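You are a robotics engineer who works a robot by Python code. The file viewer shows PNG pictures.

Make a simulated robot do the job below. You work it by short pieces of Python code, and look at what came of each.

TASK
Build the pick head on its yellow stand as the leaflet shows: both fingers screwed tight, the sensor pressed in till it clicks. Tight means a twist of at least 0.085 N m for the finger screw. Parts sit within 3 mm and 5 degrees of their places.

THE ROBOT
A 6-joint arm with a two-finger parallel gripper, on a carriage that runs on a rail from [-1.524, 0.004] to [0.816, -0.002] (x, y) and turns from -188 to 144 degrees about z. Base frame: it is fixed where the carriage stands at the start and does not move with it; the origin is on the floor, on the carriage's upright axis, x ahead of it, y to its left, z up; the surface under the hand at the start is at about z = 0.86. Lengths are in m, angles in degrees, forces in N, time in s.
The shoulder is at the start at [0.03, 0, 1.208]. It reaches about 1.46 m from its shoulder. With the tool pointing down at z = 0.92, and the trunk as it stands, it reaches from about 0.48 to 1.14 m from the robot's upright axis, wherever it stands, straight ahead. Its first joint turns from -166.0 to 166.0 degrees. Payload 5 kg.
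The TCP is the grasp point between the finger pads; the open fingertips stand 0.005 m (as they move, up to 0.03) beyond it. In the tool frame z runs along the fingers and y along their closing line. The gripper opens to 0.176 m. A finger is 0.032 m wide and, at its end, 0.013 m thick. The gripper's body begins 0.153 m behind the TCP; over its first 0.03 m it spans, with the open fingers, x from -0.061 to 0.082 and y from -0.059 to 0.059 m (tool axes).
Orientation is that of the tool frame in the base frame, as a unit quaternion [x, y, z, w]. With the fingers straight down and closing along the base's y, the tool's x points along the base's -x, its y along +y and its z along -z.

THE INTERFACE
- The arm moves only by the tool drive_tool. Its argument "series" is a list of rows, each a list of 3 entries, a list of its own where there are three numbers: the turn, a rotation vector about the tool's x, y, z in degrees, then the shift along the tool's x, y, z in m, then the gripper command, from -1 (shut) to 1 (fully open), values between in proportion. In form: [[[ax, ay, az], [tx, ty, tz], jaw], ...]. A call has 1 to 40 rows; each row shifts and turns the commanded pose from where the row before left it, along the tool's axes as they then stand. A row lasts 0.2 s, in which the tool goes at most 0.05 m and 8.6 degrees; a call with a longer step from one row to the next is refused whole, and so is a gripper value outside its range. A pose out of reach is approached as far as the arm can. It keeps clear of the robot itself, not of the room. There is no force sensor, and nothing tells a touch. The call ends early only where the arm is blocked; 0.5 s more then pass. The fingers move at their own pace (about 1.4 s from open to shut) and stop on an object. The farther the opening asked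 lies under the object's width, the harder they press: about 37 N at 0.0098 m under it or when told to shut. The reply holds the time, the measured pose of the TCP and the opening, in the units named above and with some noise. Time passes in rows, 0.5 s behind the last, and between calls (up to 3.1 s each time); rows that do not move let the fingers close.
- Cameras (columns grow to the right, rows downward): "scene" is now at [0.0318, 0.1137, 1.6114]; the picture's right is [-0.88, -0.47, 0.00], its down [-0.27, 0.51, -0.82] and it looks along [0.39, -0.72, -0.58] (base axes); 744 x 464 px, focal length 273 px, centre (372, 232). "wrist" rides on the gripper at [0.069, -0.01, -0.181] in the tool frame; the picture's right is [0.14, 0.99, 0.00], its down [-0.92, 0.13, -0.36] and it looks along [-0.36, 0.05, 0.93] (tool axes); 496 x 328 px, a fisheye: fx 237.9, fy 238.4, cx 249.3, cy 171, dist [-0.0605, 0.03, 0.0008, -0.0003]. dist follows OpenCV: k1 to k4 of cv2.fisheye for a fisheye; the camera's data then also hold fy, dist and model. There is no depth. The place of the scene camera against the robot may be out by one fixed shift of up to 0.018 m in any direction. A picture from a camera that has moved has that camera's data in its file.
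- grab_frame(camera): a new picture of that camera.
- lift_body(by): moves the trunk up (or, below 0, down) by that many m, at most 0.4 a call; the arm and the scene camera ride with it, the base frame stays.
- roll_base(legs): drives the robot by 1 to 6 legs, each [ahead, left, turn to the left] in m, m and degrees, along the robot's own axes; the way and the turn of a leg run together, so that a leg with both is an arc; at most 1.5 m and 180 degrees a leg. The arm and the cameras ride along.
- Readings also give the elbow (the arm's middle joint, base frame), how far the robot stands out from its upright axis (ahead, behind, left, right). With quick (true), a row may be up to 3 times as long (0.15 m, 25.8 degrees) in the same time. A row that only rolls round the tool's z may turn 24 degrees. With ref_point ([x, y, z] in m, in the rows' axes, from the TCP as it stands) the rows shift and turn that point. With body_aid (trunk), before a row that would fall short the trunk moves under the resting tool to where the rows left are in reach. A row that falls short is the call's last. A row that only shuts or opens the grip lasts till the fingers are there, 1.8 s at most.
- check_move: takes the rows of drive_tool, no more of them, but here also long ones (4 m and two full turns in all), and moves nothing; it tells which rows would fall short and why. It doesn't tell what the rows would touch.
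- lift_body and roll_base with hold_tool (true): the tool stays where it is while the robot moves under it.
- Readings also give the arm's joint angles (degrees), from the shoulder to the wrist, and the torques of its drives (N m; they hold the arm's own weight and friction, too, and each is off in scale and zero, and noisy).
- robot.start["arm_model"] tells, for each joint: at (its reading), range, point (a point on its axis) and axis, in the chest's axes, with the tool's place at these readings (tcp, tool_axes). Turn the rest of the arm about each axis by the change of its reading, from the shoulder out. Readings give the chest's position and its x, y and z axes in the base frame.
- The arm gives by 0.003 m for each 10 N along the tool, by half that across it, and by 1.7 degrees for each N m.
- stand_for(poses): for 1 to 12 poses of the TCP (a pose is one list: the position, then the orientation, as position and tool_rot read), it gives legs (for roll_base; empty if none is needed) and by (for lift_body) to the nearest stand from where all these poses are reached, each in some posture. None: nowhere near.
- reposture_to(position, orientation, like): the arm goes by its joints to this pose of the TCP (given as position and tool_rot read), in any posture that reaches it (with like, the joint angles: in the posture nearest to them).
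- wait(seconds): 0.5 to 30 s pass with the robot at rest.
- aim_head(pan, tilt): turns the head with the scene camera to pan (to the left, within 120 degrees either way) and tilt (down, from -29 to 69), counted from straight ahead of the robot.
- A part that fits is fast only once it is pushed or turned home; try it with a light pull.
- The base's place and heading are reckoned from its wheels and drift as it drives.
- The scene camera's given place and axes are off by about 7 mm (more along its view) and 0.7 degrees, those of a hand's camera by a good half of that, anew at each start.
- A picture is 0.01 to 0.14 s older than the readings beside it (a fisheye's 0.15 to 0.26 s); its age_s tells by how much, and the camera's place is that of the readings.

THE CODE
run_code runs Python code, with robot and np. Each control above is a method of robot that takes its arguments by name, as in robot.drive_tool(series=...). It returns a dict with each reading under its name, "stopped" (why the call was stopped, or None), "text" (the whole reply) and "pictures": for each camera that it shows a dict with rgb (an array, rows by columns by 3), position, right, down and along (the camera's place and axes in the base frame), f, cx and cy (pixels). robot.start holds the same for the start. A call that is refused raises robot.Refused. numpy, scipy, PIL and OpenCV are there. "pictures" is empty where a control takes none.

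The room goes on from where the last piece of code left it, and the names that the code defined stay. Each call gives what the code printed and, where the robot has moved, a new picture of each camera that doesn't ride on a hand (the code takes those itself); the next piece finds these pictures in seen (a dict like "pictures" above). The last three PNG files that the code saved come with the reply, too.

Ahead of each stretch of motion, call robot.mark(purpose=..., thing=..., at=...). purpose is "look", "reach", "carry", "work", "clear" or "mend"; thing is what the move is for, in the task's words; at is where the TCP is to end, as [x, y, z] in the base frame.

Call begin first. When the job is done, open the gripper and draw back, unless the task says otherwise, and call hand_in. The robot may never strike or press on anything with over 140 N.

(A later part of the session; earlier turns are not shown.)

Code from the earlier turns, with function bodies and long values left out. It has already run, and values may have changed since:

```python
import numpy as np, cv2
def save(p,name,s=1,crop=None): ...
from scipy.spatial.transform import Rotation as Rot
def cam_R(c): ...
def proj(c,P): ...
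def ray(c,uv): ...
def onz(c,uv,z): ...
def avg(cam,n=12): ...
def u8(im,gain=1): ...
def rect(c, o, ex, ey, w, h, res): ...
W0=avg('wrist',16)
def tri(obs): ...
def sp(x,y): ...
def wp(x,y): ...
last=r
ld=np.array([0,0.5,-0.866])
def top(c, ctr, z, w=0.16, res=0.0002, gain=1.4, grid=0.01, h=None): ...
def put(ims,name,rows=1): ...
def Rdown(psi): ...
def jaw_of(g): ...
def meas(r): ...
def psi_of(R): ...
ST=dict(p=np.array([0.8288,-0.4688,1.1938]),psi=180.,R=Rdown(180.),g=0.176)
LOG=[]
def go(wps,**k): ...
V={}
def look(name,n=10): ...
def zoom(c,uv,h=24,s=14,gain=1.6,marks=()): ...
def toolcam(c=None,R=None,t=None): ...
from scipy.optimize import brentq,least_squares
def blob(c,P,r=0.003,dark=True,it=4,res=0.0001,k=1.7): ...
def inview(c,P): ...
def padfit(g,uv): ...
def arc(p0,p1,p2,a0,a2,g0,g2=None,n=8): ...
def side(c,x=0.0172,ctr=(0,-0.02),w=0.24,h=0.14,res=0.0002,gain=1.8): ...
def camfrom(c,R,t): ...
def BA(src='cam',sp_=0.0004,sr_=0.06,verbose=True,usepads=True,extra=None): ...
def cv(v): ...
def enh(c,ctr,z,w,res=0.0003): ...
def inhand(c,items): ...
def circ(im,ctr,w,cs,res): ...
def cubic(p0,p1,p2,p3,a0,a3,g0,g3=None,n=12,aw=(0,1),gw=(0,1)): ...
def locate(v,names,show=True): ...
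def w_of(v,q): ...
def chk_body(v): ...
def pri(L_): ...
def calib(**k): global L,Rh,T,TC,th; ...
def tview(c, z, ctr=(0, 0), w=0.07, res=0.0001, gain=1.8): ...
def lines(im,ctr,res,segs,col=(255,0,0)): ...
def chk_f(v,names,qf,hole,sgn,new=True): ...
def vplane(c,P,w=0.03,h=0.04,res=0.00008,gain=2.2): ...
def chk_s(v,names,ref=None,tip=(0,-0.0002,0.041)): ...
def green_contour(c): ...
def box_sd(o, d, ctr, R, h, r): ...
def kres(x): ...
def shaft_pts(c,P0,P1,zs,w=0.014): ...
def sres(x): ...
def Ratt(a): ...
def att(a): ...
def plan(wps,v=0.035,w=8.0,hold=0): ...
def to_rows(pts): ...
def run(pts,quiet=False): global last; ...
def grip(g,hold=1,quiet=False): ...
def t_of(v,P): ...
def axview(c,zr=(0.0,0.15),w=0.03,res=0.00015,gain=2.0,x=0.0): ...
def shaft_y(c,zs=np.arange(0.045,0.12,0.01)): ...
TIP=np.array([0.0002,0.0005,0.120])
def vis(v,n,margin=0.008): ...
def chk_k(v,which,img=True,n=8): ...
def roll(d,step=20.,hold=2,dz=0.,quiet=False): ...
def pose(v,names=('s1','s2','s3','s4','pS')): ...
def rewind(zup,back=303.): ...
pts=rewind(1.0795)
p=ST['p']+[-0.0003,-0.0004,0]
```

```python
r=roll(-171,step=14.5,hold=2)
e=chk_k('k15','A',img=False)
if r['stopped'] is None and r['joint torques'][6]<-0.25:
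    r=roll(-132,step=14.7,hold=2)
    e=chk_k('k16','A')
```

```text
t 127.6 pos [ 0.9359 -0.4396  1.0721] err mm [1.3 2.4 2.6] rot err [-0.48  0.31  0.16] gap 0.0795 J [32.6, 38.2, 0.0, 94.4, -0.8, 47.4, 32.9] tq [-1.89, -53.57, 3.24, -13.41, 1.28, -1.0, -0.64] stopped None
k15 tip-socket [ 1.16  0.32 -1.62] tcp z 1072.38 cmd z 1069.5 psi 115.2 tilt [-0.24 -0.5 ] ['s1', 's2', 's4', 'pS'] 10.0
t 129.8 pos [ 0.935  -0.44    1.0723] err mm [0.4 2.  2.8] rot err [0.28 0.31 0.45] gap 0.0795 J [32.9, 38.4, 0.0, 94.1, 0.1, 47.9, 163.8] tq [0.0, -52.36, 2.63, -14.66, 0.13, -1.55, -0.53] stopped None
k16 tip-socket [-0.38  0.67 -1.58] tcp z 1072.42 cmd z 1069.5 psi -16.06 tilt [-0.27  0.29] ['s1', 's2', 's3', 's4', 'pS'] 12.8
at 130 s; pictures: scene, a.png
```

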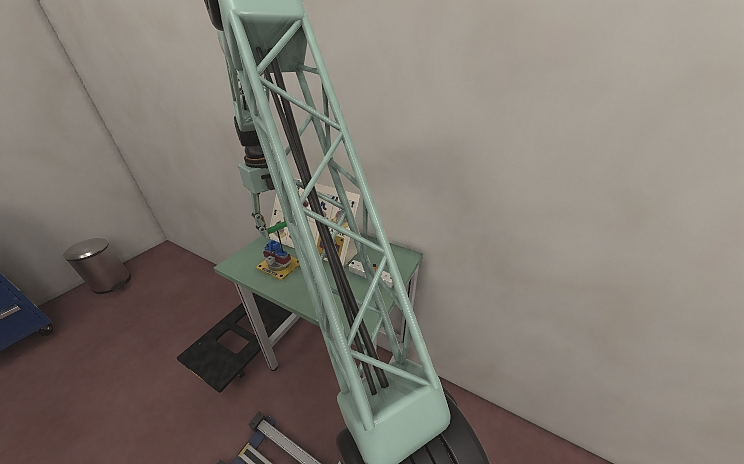

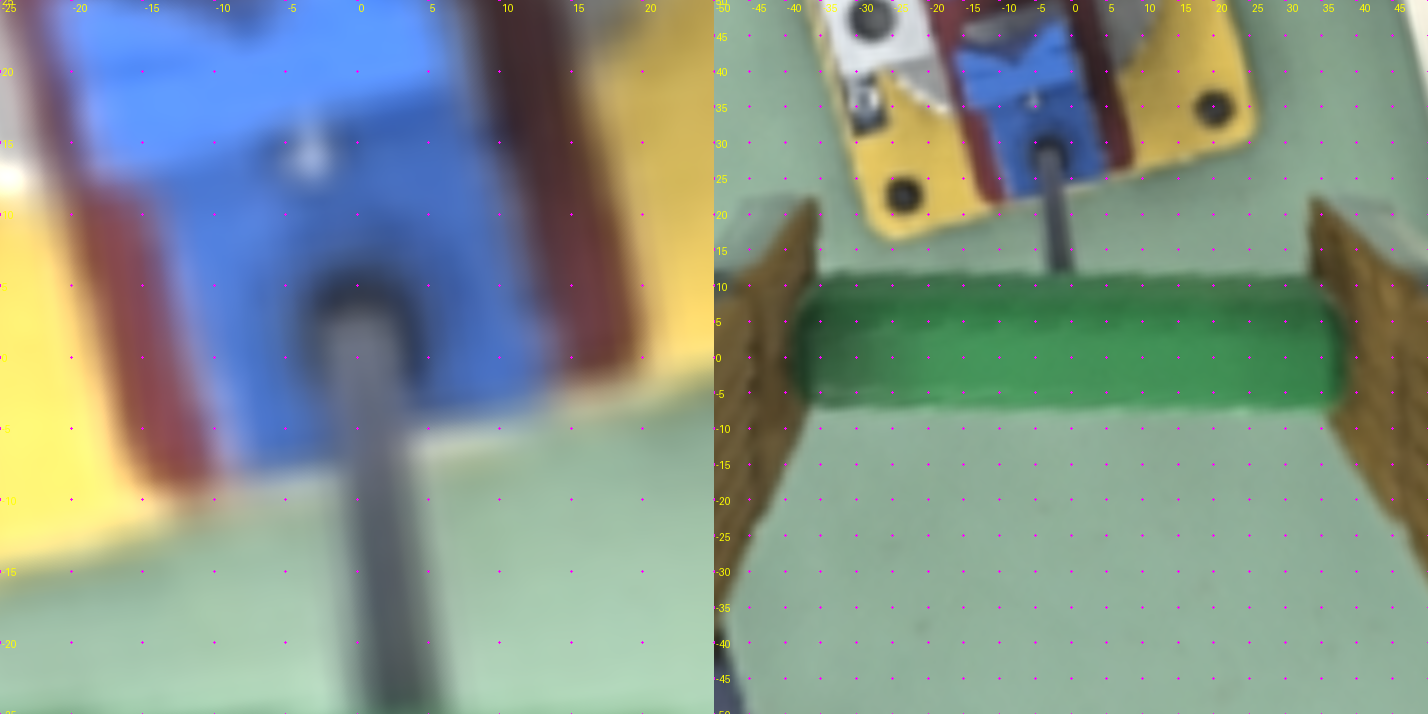

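```python
LN=np.array([0,0.866,0.5]); LO=np.array([0.95,-0.553,0.862])
def surf(c,uv):
    d=ray(c,uv); o=c['position']
    t=((LO-o)@LN)/(d@LN); P=o+t*d; s=-(P-LO)@ld
    if t>0 and 0.745<P[0]<1.155 and 0.005<s<0.29: return P
    P=o+d*(0.869-o[2])/d[2]
    if abs(P[0]-0.9745)<0.07 and abs(P[1]+0.441)<0.06:
        for z,hx,hy in ((0.98,0.02,0.014),(0.9435,0.052,0.014),(0.93,0.057,0.022)):
            Q=o+d*(z-o[2])/d[2]
            if abs(Q[0]-0.9745)<hx and abs(Q[1]+0.441)<hy: return Q if z<0.97 else None
        Q=o+d*(0.924-o[2])/d[2]
        if abs(Q[0]-0.9745)<0.015 and 0<Q[1]+0.441<0.05: return Q
        return P
    return None
def handmask(g=0.08):
    m=np.ones((328,496),np.uint8); tc=toolcam(None,Rh,th)
    def fill(P): cv2.fillConvexPoly(m,cv2.convexHull(proj(tc,np.array(P)).astype(np.float32)).astype(np.int32),0)
    for s in (-1,1):
        fill([[x,s*y,z] for x in np.linspace(-.022,.022,4) for y in (g/2-0.003,g/2+0.036) for z in np.linspace(-0.09,0.032,6)])
        fill([[x,s*y,z] for x in np.linspace(-.022,.022,4) for y,z in ((g/2,-0.08),(g/2+0.035,-0.08),(0.02,-0.135),(0.06,-0.135))])
    fill([[x,y,z] for x in (-.009,.009) for y in np.linspace(-.04,.04,5) for z in (0,0.018)])
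    fill([[x,y,z] for x in (-.006,.007) for y in (-.006,.006) for z in (0.01,0.13)])
    m[280:]=0; yy,xx=np.mgrid[:328,:496]; m[np.hypot(xx-249,yy-171)>235]=0
    return cv2.erode(m,np.ones((11,11),np.uint8))
HM=handmask()
def relpose(a,b,show=True):
    ca=cv(a); cb=cv(b); s=2
    # warp b by the current estimates is not needed for near views: start LK from the prediction
    ga,gb=[cv2.resize(c['rgb'].astype(np.float32).mean(2),None,fx=s,fy=s,interpolation=cv2.INTER_CUBIC) for c in (ca,cb)]
    gb=gb*ga.mean()/gb.mean(); ga,gb=u8(ga,1.4),u8(gb,1.4)
    pa=cv2.goodFeaturesToTrack(ga,500,0.01,8,mask=cv2.resize(HM,None,fx=s,fy=s,interpolation=cv2.INTER_NEAREST),blockSize=9)[:,0]
    ua=(pa+0.5)/s-0.5; P=[surf(ca,u) for u in ua]; k=[i for i,p in enumerate(P) if p is not None]
    pa=pa[k]; P=np.array([P[i] for i in k]); pb0=((proj(cb,P)+0.5)*s-0.5).astype(np.float32)
    pb,st,err=cv2.calcOpticalFlowPyrLK(ga,gb,pa.astype(np.float32),pb0.copy(),winSize=(21,21),maxLevel=1,flags=cv2.OPTFLOW_USE_INITIAL_FLOW,criteria=(3,50,0.001))
    ok=st[:,0]>0; P=P[ok]; ub=(pb[ok]+0.5)/s-0.5
    R0,t0=T[b][0],T[b][1]
    def f(x):
        R=Rot.from_rotvec(x[:3]*1e-3).as_matrix()@R0; t=t0+x[3:]*1e-3
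        return (proj(camfrom(W0,R@Rh,t+R@th),P)-ub).ravel()
    r=least_squares(f,np.zeros(6),loss='cauchy',f_scale=0.15); x=r.x*1e-3
    R=Rot.from_rotvec(x[:3]).as_matrix()@R0; t=t0+x[3:]
    sd=np.sqrt(np.diag(np.linalg.inv(r.jac.T@r.jac)))*1.5*np.median(np.abs(r.fun))
    tipa=w_of(a,TIP); tipb=t+R@TIP
    if show: print(a,'->',b,len(P),'pts, med',np.median(np.abs(r.fun)).round(3),'tip moved',((tipb-tipa)*1000).round(2),'sd z',sd[5].round(2),'dpsi',round(psi_of(R)-psi_of(T[a][0]),2))
    return R,t
for a,b in (('k12','k16'),('k16','k12'),('k10','k15'),('k13','k14'),('k7','k8'),('k6','k7')): relpose(a,b)
```

```text
k12 -> k16 291 pts, med 0.038 tip moved [-0.28 -0.17 -0.92] sd z 0.03 dpsi 0.75
k16 -> k12 297 pts, med 0.044 tip moved [0.26 0.17 0.88] sd z 0.03 dpsi -0.75
k10 -> k15 119 pts, med 0.789 tip moved [ 3.42 -5.98  4.92] sd z 2.92 dpsi -3.02
k13 -> k14 196 pts, med 0.067 tip moved [-0.42 -0.2  -7.21] sd z 0.07 dpsi 0.74
k7 -> k8 240 pts, med 0.031 tip moved [-0.05 -1.13 -1.48] sd z 0.02 dpsi 0.02
k6 -> k7 229 pts, med 0.035 tip moved [-1.59  0.67 -1.73] sd z 0.03 dpsi 0.0
at 130 s; pictures: none, as the robot has not moved
```

```python
def reseat(zin,back=303.,dxy=(0,0),press=0.0035):
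    """zin: TCP height with the key home in the socket"""
    pts=rewind(zin+0.0058,back); p,a,g=pts[-1]
    q=p+[dxy[0],dxy[1],0]; zs=zin+np.array([0.0058,0.0045,0.002,-0.001,-press])
    pts+=[(np.r_[q[:2],z],a,g) for z in zs]
    return run(pts+[pts[-1]]*2)
r=reseat(1.0723,dxy=(0,-0.0002))
e=chk_k('k17','A'); relpose('k14','k17');
```

```text
t 135.6 pos [ 0.9349 -0.4402  1.0709] err mm [0.3 2.  2.1] rot err [0.37 0.3  0.58] gap 0.0795 J [32.9, 38.4, 0.0, 94.0, 0.3, 48.0, -139.5] tq [-1.21, -51.97, 1.38, -15.47, -0.25, -1.25, -0.76] stopped None
k17 tip-socket [-0.16  0.6  -2.84] tcp z 1071.16 cmd z 1068.8 psi -73.42 tilt [-0.27  0.34] ['s3', 's4'] 1.5
k14 -> k17 186 pts, med 0.028 tip moved [-0.27 -0.19 -0.85] sd z 0.02 dpsi 0.05
at 136 s; pictures: scene, a.png
```

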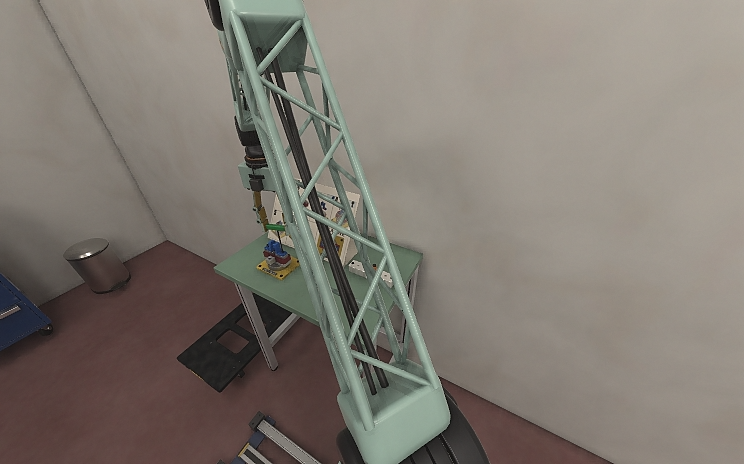

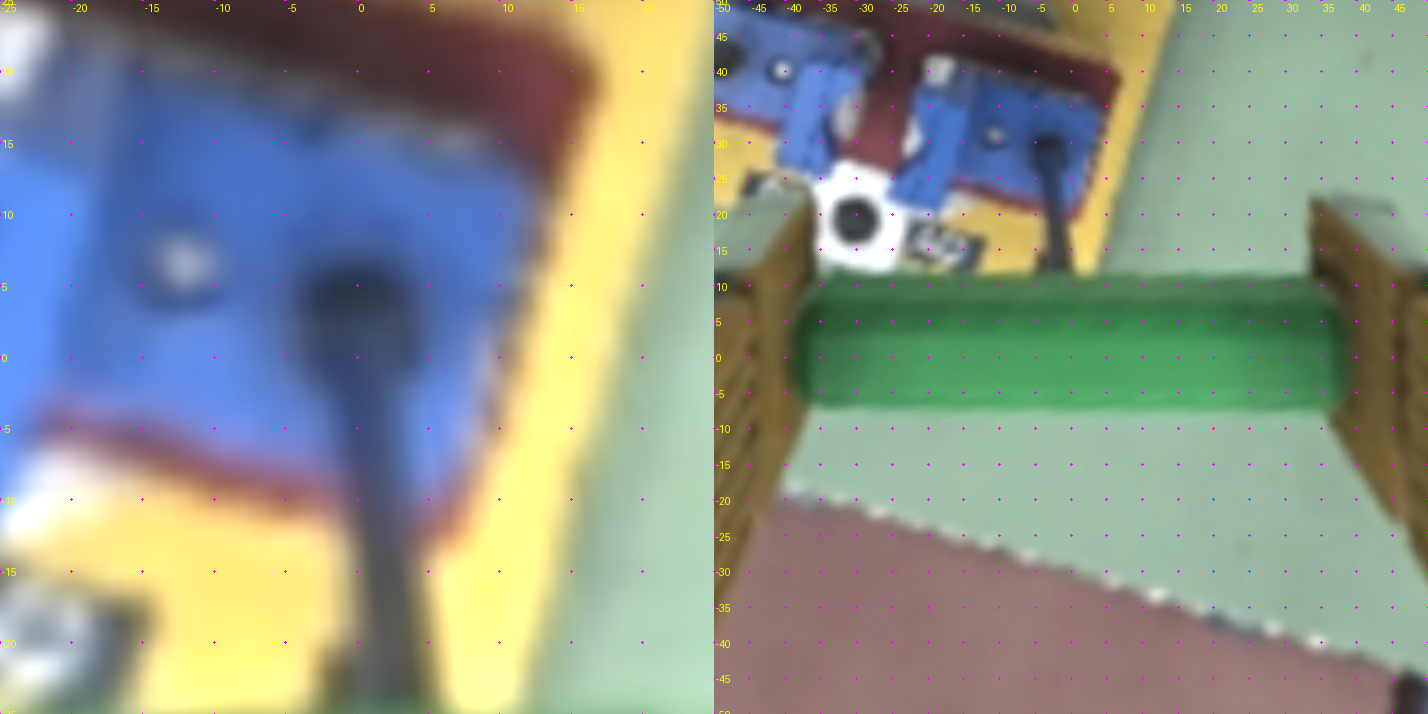

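```python
def stroke(d,step=20.,hold=2):
    n=int(np.ceil(abs(d)/step))+1
    w=np.ones(n); w[0]=w[-1]=0.5; s=np.cumsum(w)/w.sum(); a0=ST['a'].copy()
    pts=[(ST['p'],a0+[d*x,0,0],0.0) for x in s]
    return run(pts+[pts[-1]]*hold)
r=stroke(-303)
e=chk_k('k18','A'); R_,t_=relpose('k16','k18')
dz=((t_+R_@TIP)-w_of('k16',TIP))[2]
if r['stopped'] is None and -0.0011<dz<-0.0006:
    r=reseat(1.0710,dxy=(0,-0.0002))
    e=chk_k('k19','A'); relpose('k17','k19');
```

```text
t 139.8 pos [ 0.9346 -0.441   1.0716] err mm [-0.   1.2  2.8] rot err [ 0.21 -0.15  0.2 ] gap 0.0795 J [32.9, 38.2, 0.0, 94.5, 0.3, 47.2, 163.9] tq [-1.82, -51.67, 2.59, -14.61, 0.44, -0.58, -0.67] stopped None
k18 tip-socket [-0.43  0.16 -2.42] tcp z 1071.58 cmd z 1068.8 psi -16.81 tilt [0.13 0.23] ['s1', 's2', 's3', 's4', 'pS'] 0.8
k16 -> k18 297 pts, med 0.05 tip moved [ 0.05 -0.3  -0.74] sd z 0.04 dpsi -0.91
t 145.4 pos [ 0.9356 -0.4409  1.0714] err mm [1.  1.5 3.9] rot err [0.   0.   0.26] gap 0.0795 J [32.8, 38.3, 0.0, 94.3, -0.1, 47.5, -138.9] tq [-3.03, -50.34, 2.14, -15.27, 0.16, -0.54, -0.71] stopped None
k19 tip-socket [-0.38  0.06 -2.67] tcp z 1071.33 cmd z 1067.5 psi -73.74 tilt [-0.02  0.01] ['s3', 's4'] 0.5
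k17 -> k19 183 pts, med 0.039 tip moved [-0.19 -0.24 -0.82] sd z 0.04 dpsi -0.26
at 145 s; pictures: scene, a.png
```

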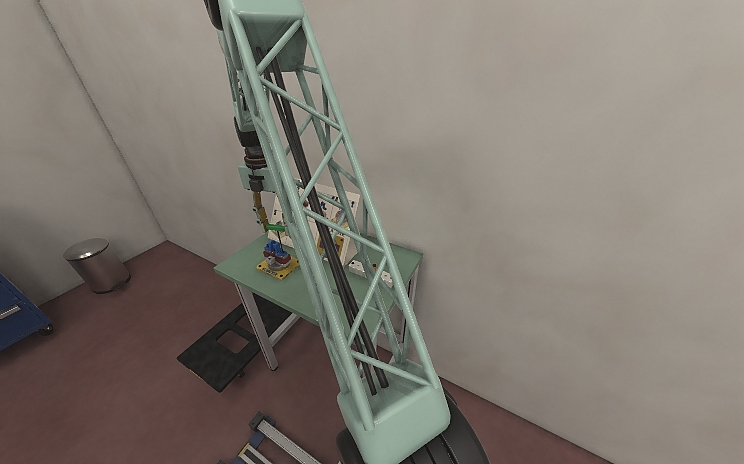

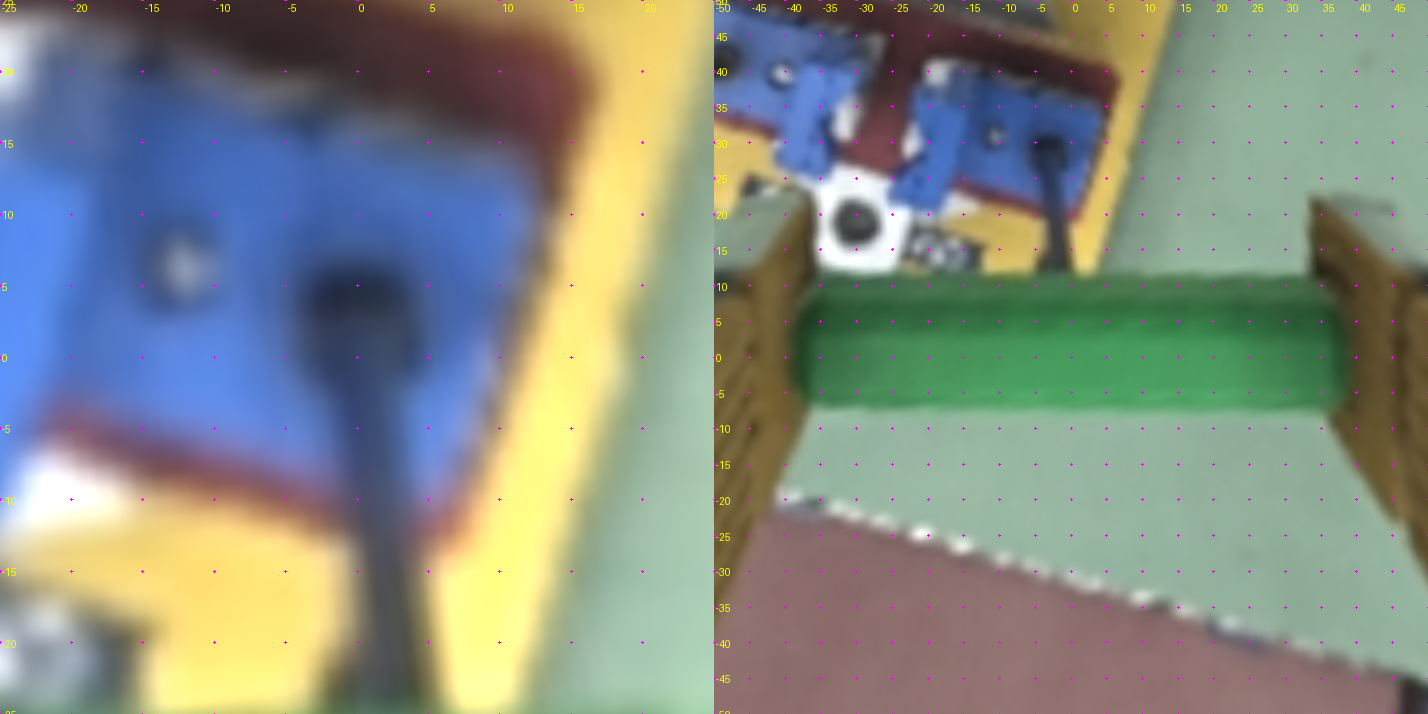

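```python
def dtip(a,b):
    R_,t_=relpose(a,b); return ((t_+R_@TIP)-w_of(a,TIP))[2]
r=stroke(-303)
e=chk_k('k20','A'); dz=dtip('k18','k20')
if r['stopped'] is None and -0.0011<dz<-0.0006 and r['joint torques'][6]<-0.25:
    r=reseat(1.0701,dxy=(0.0,0.0001))
    e=chk_k('k21','A'); dtip('k19','k21')
```

```text
t 149.6 pos [ 0.9345 -0.4417  1.07  ] err mm [-0.1  0.7  2.5] rot err [ 0.1  -0.13  0.32] gap 0.0795 J [33.0, 38.3, 0.0, 94.5, 0.3, 47.2, 163.6] tq [-0.62, -50.22, 1.25, -14.7, 0.09, -1.08, -0.61] stopped None
k20 tip-socket [-0.88  0.35 -3.72] tcp z 1070.28 cmd z 1067.5 psi -16.66 tilt [0.08 0.15] ['s1', 's2', 's3', 's4', 'pS'] 3.5
k18 -> k20 304 pts, med 0.037 tip moved [-0.32 -0.1  -0.83] sd z 0.02 dpsi 0.16
t 155.2 pos [ 0.9347 -0.4415  1.0698] err mm [0.1 0.8 3.2] rot err [0.05 0.25 0.26] gap 0.0795 J [32.8, 38.4, 0.0, 94.2, -0.2, 47.6, -138.9] tq [-1.49, -51.25, 2.5, -14.08, 0.23, -1.35, -0.49] stopped None
k21 tip-socket [-0.35 -0.09 -3.9 ] tcp z 1070.1 cmd z 1066.6 psi -73.7 tilt [-0.22  0.06] ['s3', 's4'] 1.7
k19 -> k21 191 pts, med 0.02 tip moved [-0.1  -0.08 -0.8 ] sd z 0.02 dpsi 0.11
at 155 s; pictures: scene, a.png
```

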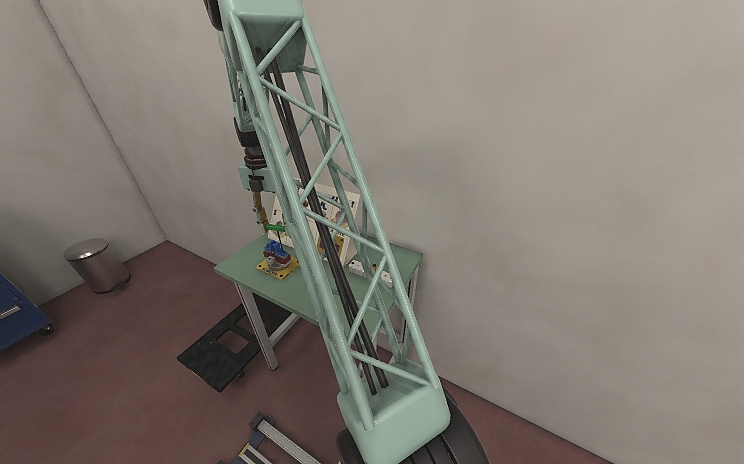

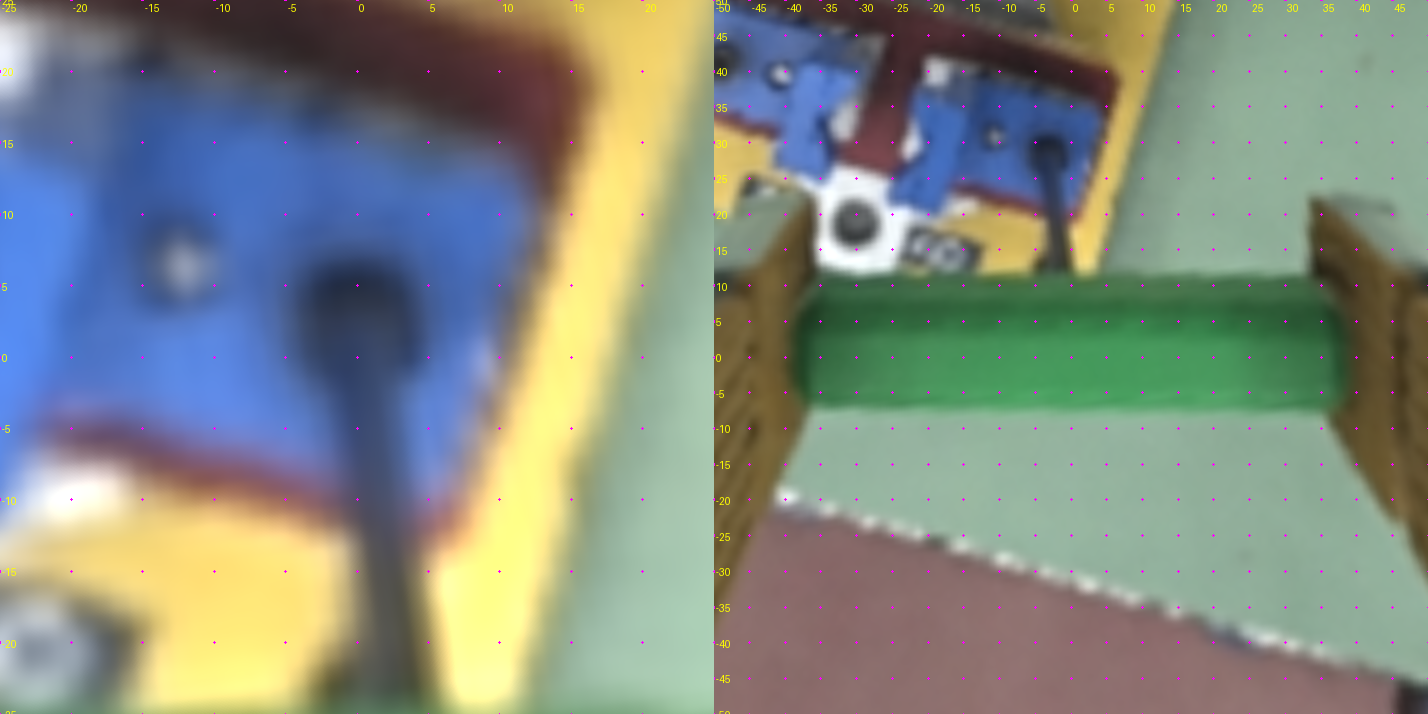

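```python
def handle_ang(c):
    """angle of the handle's far edge in the tool frame, degrees, and its x in mm"""
    im=rect(toolcam(c,Rh,th),[-0.007,0,0.001],[0,1,0],[1,0,0],0.05,0.016,0.0001)
    sc=(im[...,1]-im[...,0])/(im[...,1]+8); sc=cv2.GaussianBlur(sc,(0,0),6)
    g=np.diff(sc,axis=0); k=np.argmax(g[20:-20],0)+20; y=(np.arange(len(k))-len(k)/2)*0.1; x=-7+(k+0.5-80)*0.1
    r=least_squares(lambda p:p[0]+p[1]*y-x,[np.median(x),0],loss='cauchy',f_scale=0.2)
    return round(float(np.degrees(r.x[1])),2),round(float(r.x[0]),2)
def creep(psi_end,step=23.,lim=-0.25):
    while ST['a'][0]-psi_end>1:
        d=min(step,ST['a'][0]-psi_end)
        r=run([(ST['p'],ST['a']+[-d,0,0],0.0)],quiet=True)
        p,R=meas(r); lag=(psi_of(R)-ST['a'][0]+180)%360-180
        c=robot.grab_frame(camera='wrist')['pictures']['wrist']; ha=handle_ang(c)
        print('psi',round(ST['a'][0],1),'lag',round(lag,2),'z',p[2],'tq7',r['joint torques'][6],'gap',r['finger_gap'],'handle',ha)
        if r['stopped'] or r['joint torques'][6]>lim or lag>1.5 or abs(ha[0]-HA0)>1.5 or abs(r['finger_gap']-0.0795)>0.0006: return True
    return False
print([handle_ang(V[v]) for v in ('k5','k12','k13','k20','k21')]); HA0=handle_ang(V['k21'])[0]
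r=stroke(-119,hold=0)
hit=r['joint torques'][6]>-0.25 or creep(-17)
e=chk_k('k22','A')
if not hit: dtip('k20','k22')
```

```text
[(-0.73, -7.31), (0.09, -7.07), (-0.6, -7.27), (0.04, -7.12), (-0.4, -7.3)]
t 157.1 pos [ 0.9361 -0.4411  1.0697] err mm [1.5 1.2 3.1] rot err [-0.2   0.25  0.48] gap 0.0795 J [32.7, 38.3, 0.0, 94.5, -0.6, 47.2, -19.6] tq [-2.82, -51.04, 2.43, -13.41, 0.83, -0.92, -0.59] stopped None
psi 144.0 lag 0.47 z 1.0696 tq7 -0.57 gap 0.0795 handle (-0.35, -6.79)
psi 121.0 lag 0.43 z 1.0695 tq7 -0.16 gap 0.0795 handle (-0.29, -6.68)
k22 tip-socket [-0.03 -0.26 -4.25] tcp z 1069.75 cmd z 1066.6 psi 121.44 tilt [-0.33 -0.09] ['s1', 's2', 's4', 'pS'] 1.5
at 159 s; pictures: scene, a.png
```

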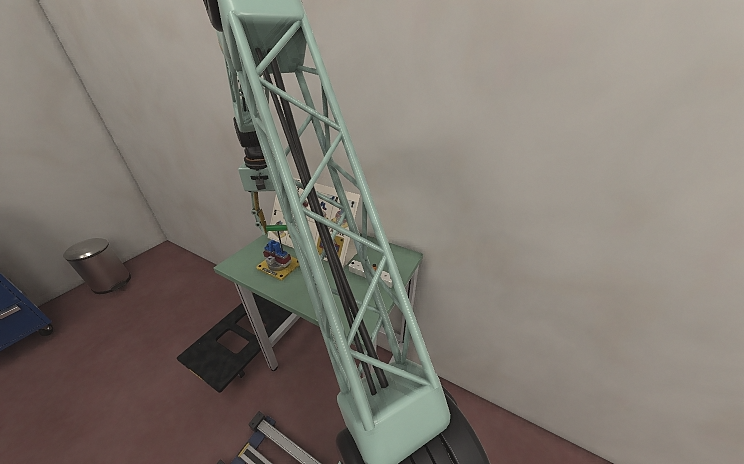

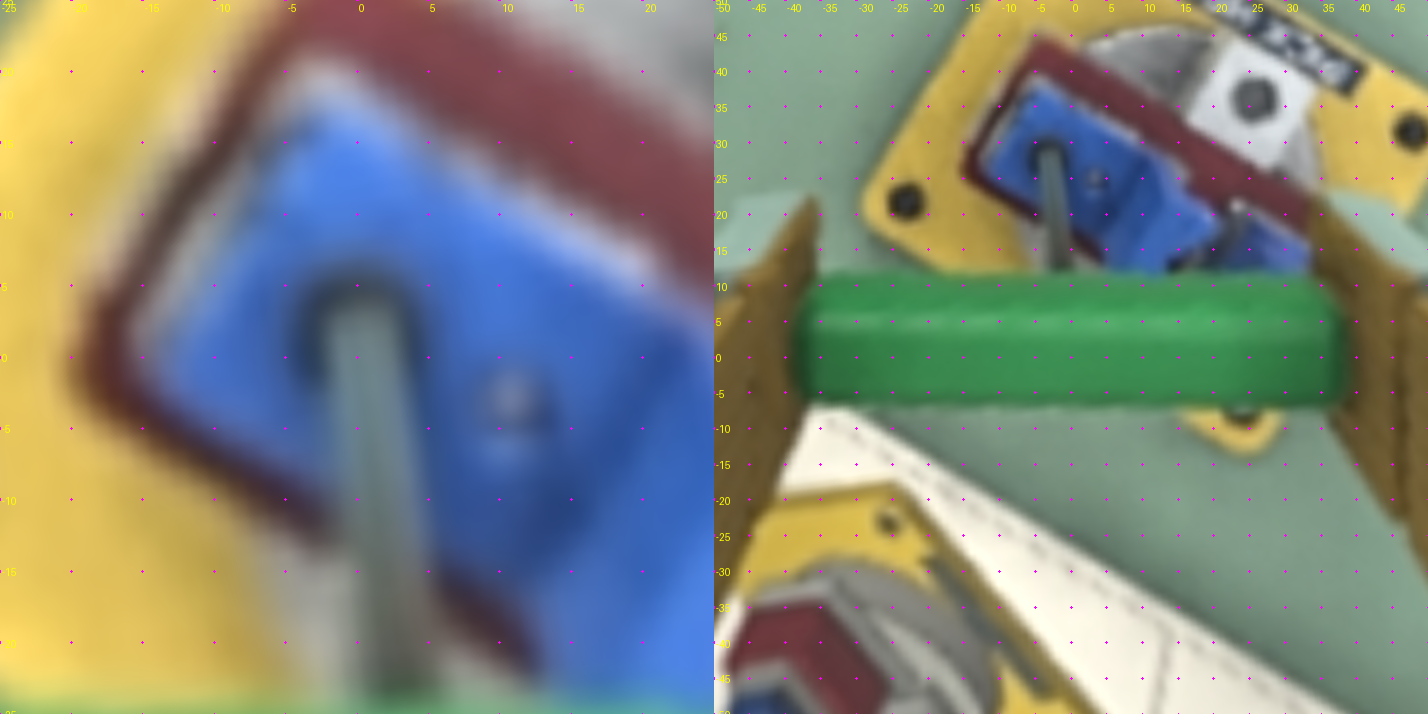

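```python
free=np.array([l[1]['joint torques'][6] for l in LOG if l[1]['t']<107 and l[1]['finger_gap']!=0.1101]); print('free',free.mean().round(3),free.std().round(3),len(free))
def tq(n=5):
    global last
    v=[]
    for i in range(n):
        last=robot.wait(seconds=0.5); v.append(last['joint torques'][6])
    print('tq7',v,'mean over free',round(np.mean(v)-free.mean(),3),'J7',last['joint angles'][6],'rot',last['tool_rot'])
    return np.mean(v)-free.mean()
tq(4)
```

```text
free -0.557 0.107 42
tq7 [-0.4, -0.53, -0.77, -0.63] mean over free -0.025 J7 26.2 rot [0.489, 0.872, -0.002, -0.002]
at 161 s; pictures: scene
```

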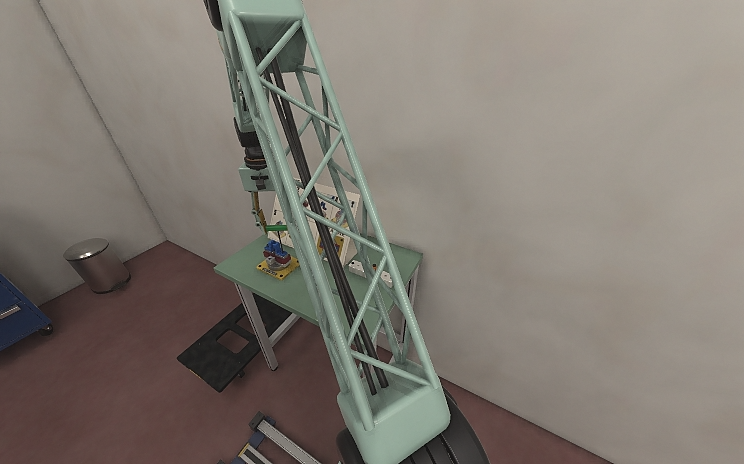

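```python
hit=creep(-17,lim=-0.22)
e=chk_k('k23','A')
if not hit: dtip('k20','k23')
```

```text
psi 98.0 lag 0.44 z 1.0695 tq7 -0.49 gap 0.0795 handle (-0.2, -6.76)
psi 75.0 lag 0.37 z 1.0694 tq7 -0.59 gap 0.0795 handle (-0.33, -6.75)
psi 52.0 lag 0.46 z 1.0693 tq7 -0.25 gap 0.0795 handle (-0.19, -6.79)
psi 29.0 lag 0.32 z 1.0693 tq7 -0.68 gap 0.0795 handle (-0.39, -6.86)
psi 6.0 lag 0.54 z 1.0693 tq7 -0.37 gap 0.0795 handle (-0.19, -6.94)
psi -17.0 lag 1.13 z 1.07 tq7 -0.57 gap 0.0795 handle (-0.17, -7.04)
k23 tip-socket [-3.5   2.54 -3.61] tcp z 1070.39 cmd z 1066.6 psi -15.82 tilt [-0.26  0.14] ['s1', 'pS'] 25.2
k20 -> k23 283 pts, med 0.279 tip moved [ 0.07  0.84 -0.95] sd z 0.34 dpsi 5.18
at 165 s; pictures: scene, a.png
```

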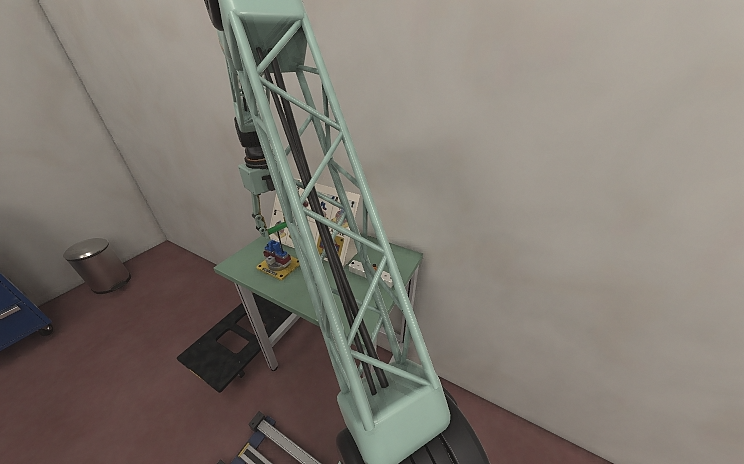

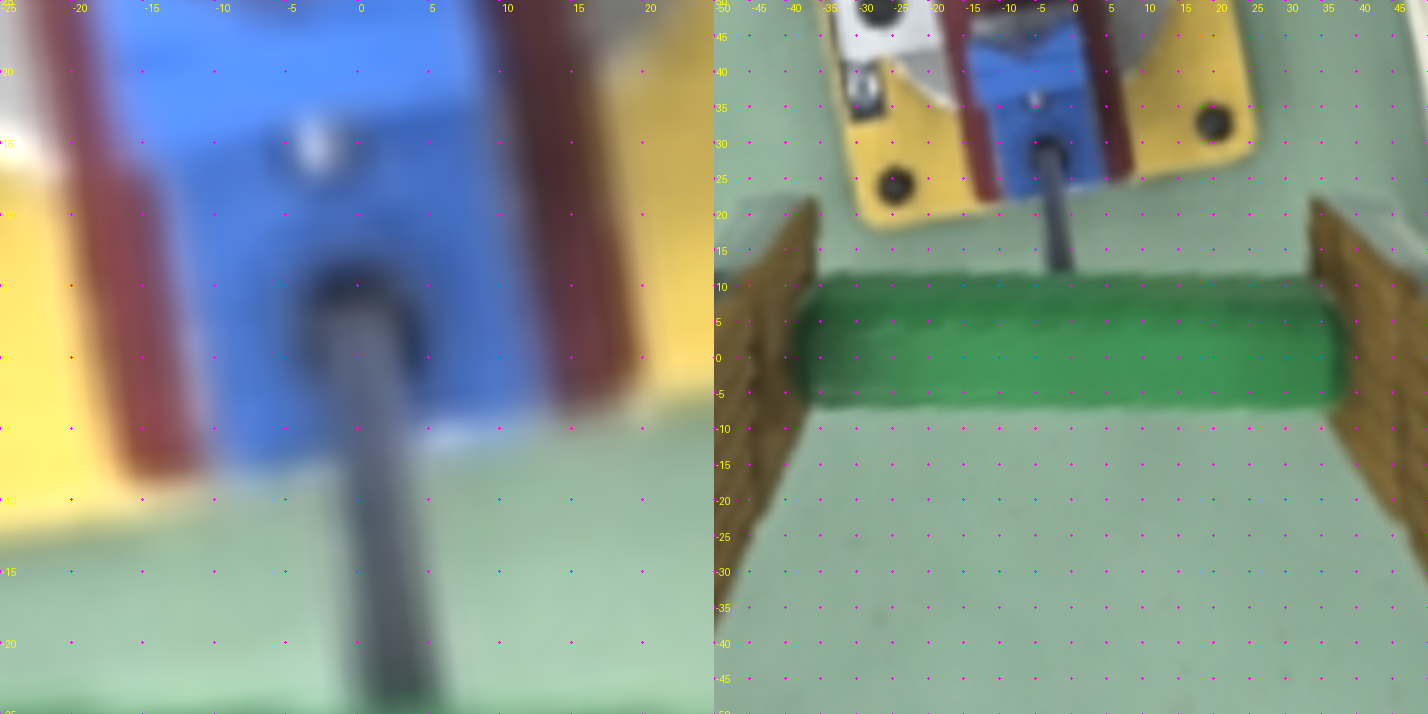

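```python
tq(2)
e=chk_k('k23','A'); dtip('k20','k23')
print(psi_of(meas(last)[1]))
```

```text
tq7 [-0.18, -0.45] mean over free 0.242 J7 163.1 rot [0.99, -0.139, -0.002, 0.0]
k23 tip-socket [-0.6   0.94 -4.03] tcp z 1069.97 cmd z 1066.6 psi -15.96 tilt [-0.18  0.04] ['s1', 's2', 's3', 's4', 'pS'] 4.3
k20 -> k23 292 pts, med 0.041 tip moved [-0.04  0.81 -0.84] sd z 0.03 dpsi 0.68
-15.984691008094844
at 166 s; pictures: scene, a.png
```

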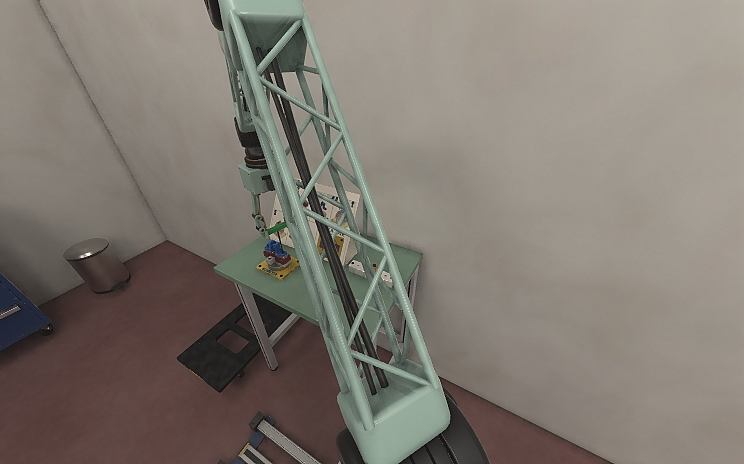

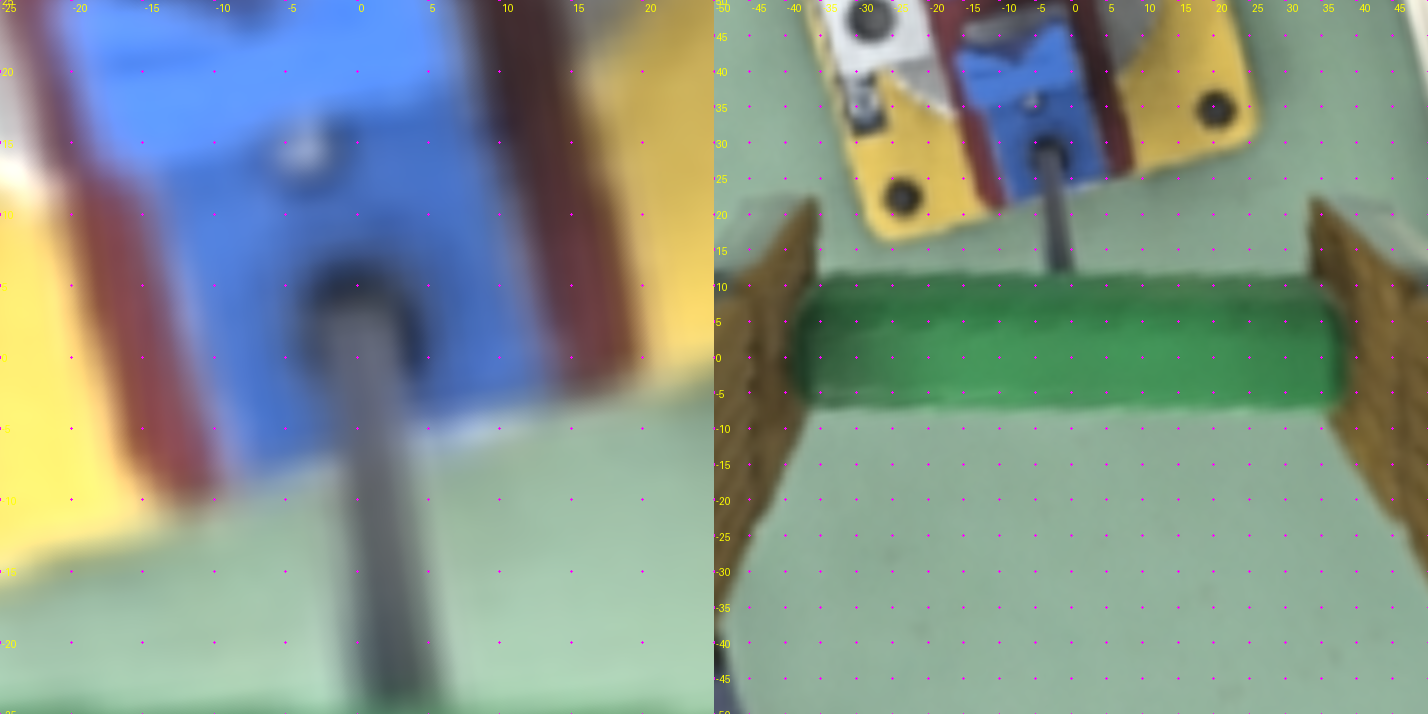

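```python
tq(8)
put([top(cv(v),[0.955,-0.441],0.9435,0.09,0.0001,h=0.05,gain=2,grid=0.005) for v in ('k12','k20','k23')],'a.png',3)
```

```text
tq7 [-0.49, -0.3, -0.21, -0.24, -0.17, -0.41, -0.38, -0.33] mean over free 0.241 J7 163.3 rot [0.99, -0.14, 0.0, -0.002]
at 170 s; pictures: scene, a.png
```

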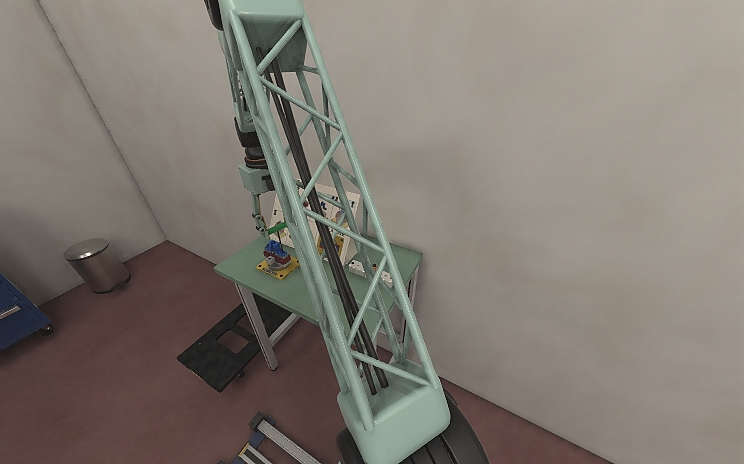

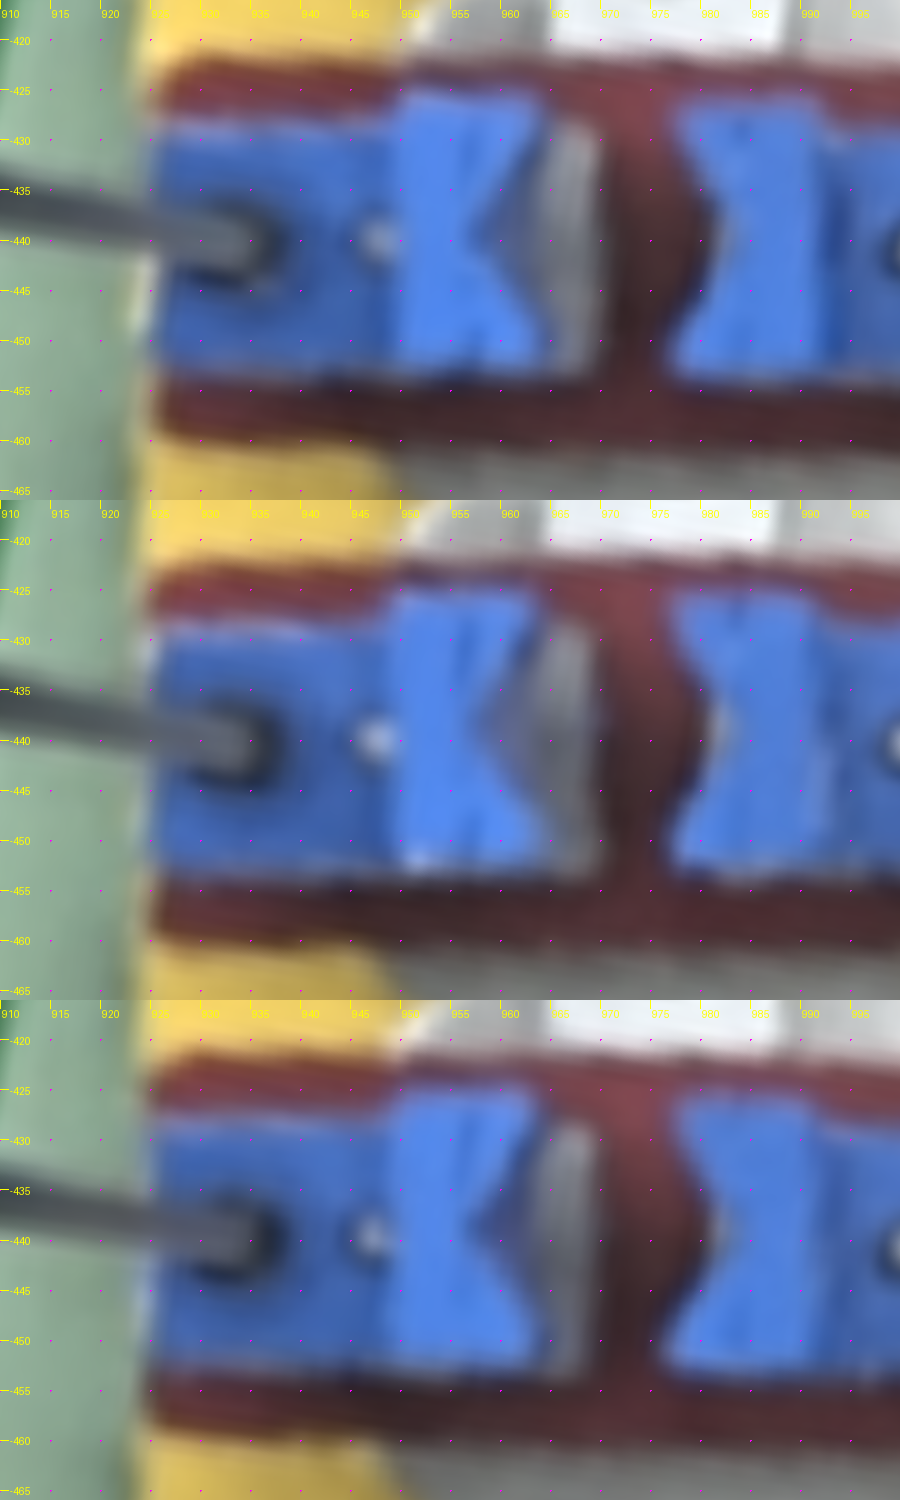

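```python
TIP=np.array([0.0001,0.0004,0.120])
robot.mark(purpose='carry',thing='hex key to the screw of the far finger',at=[1.0144,-0.4416,1.08])
a0=ST['a']+[1.5,0,0]; p0=np.r_[ST['p'][:2],1.078]
p3=np.array([1.0141,-0.4428,1.0805]); p1=np.r_[p0[:2],1.098]; p2=np.r_[p3[:2],1.098]
wps=[(ST['p']+[0,0,0.002],a0,0.0,0.003),(p0,a0,0.0,0.005),(p1,a0+[55,0,0],0.0)]+cubic(p1,p1+[0,0,0.035],p2+[0,0,0.035],p2,a0+[55,0,0],np.array([255.,0,0]),0.0,n=16)+[(p3,np.array([305.,0,0]),0.0)]
pts=plan(wps,v=0.02,w=8.45,hold=0); print(len(pts))
print(np.array([np.r_[p,a[0]] for p,a,g in pts]).round(3)[::3])
r=run(pts+[pts[-1]]*2)
e=chk_k('m1','B')
```

```text
43
[[  0.935  -0.442   1.067 -16.451]
 [  0.935  -0.442   1.079 -12.081]
 [  0.935  -0.442   1.088  12.959]
 [  0.935  -0.442   1.097  38.   ]
 [  0.938  -0.442   1.109  63.041]
 [  0.947  -0.442   1.117  88.082]
 [  0.958  -0.442   1.122 113.123]
 [  0.97   -0.443   1.124 138.164]
 [  0.982  -0.443   1.124 163.205]
 [  0.994  -0.443   1.121 188.246]
 [  1.005  -0.443   1.115 213.286]
 [  1.012  -0.443   1.106 238.327]
 [  1.014  -0.443   1.095 263.368]
 [  1.014  -0.443   1.086 288.409]
 [  1.014  -0.443   1.08  305.   ]]
t 178.8 pos [ 1.0144 -0.4422  1.0859] err mm [ 0.3  0.6 -0.4] rot err [0.04 0.25 0.14] gap 0.0795 J [30.0, 42.6, 0.0, 82.8, -0.2, 54.7, -138.4] tq [-2.87, -60.69, 2.34, -19.12, 0.6, -0.93, -0.55] stopped None
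t 180.0 pos [ 1.0156 -0.4407  1.0811] err mm [1.5 2.1 0.6] rot err [-0.05  0.15  0.13] gap 0.0795 J [30.0, 42.9, 0.0, 83.0, -0.2, 54.2, -154.9] tq [-1.71, -60.47, 1.89, -19.51, 0.46, -0.83, -0.62] stopped None
m1 tip-socket [-0.44 -0.11  6.98] tcp z 1080.98 cmd z 1080.5 psi -54.86 tilt [-0.19 -0.07] ['s2', 's3'] 1.5
at 180 s; pictures: scene, a.png
```

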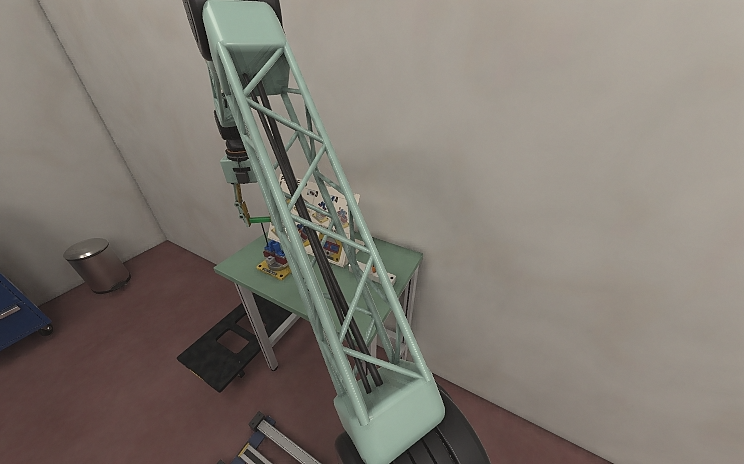

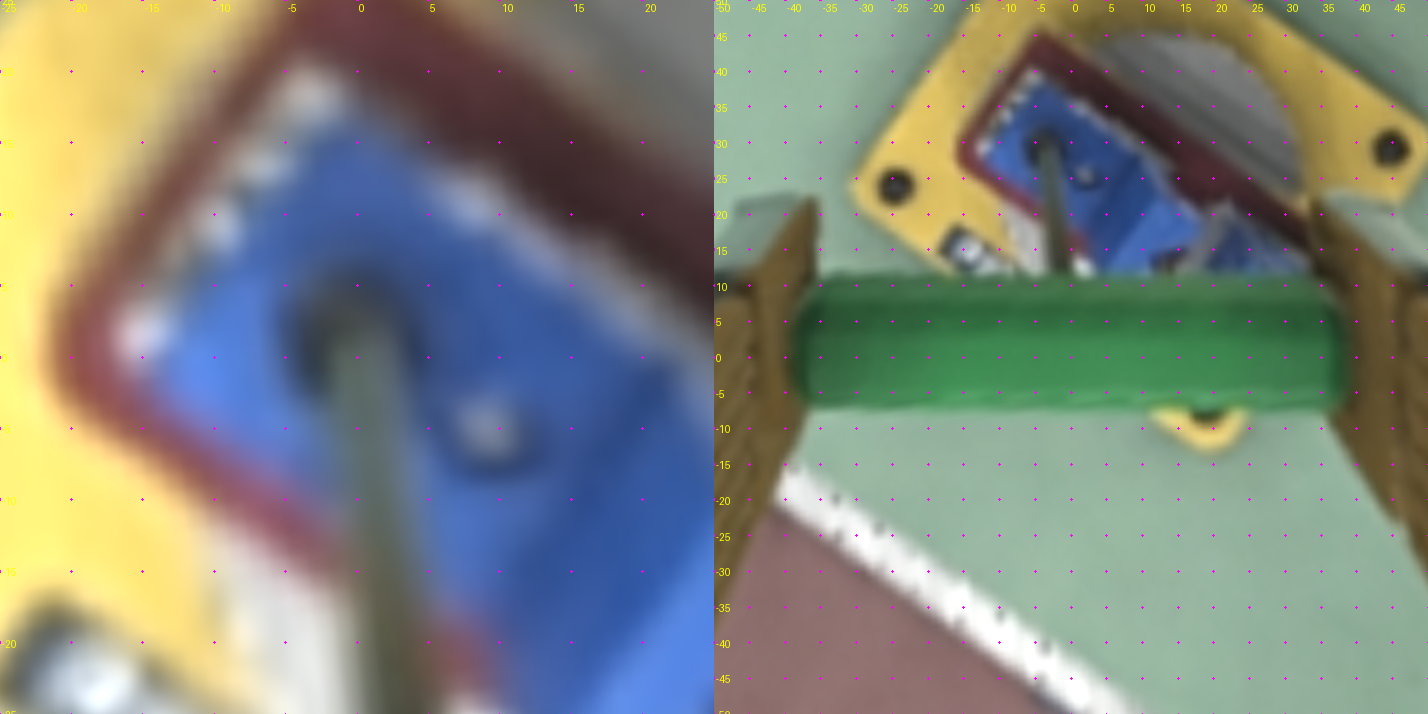

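```python
robot.mark(purpose='work',thing='set the key into the far screw and turn it tight',at=[1.0144,-0.4416,1.069])
p=ST['p']+[0.0007,0.0004,0]
r=go([(p+[0,0,-0.002],ST['a'],0.0),(np.r_[p[:2],1.0712],ST['a'],0.0)],v=0.003,hold=2)
e=chk_k('m2','B'); dtip('m1','m2')
```

```text
t 181.4 pos [ 1.0148 -0.441   1.0776] err mm [0.  1.4 6.4] rot err [-0.05  0.15  0.13] gap 0.0795 J [30.0, 43.2, 0.0, 83.0, -0.3, 54.0, -154.8] tq [-1.95, -51.8, 1.35, -14.79, 0.22, -1.35, -0.53] stopped None
m2 tip-socket [-0.62 -0.21  3.7 ] tcp z 1077.7 cmd z 1071.2 psi -54.88 tilt [-0.17 -0.06] ['s2', 's3'] 0.4
m1 -> m2 230 pts, med 0.028 tip moved [ 0.02 -0.24 -3.25] sd z 0.02 dpsi -0.08
at 181 s; pictures: scene, a.png
```

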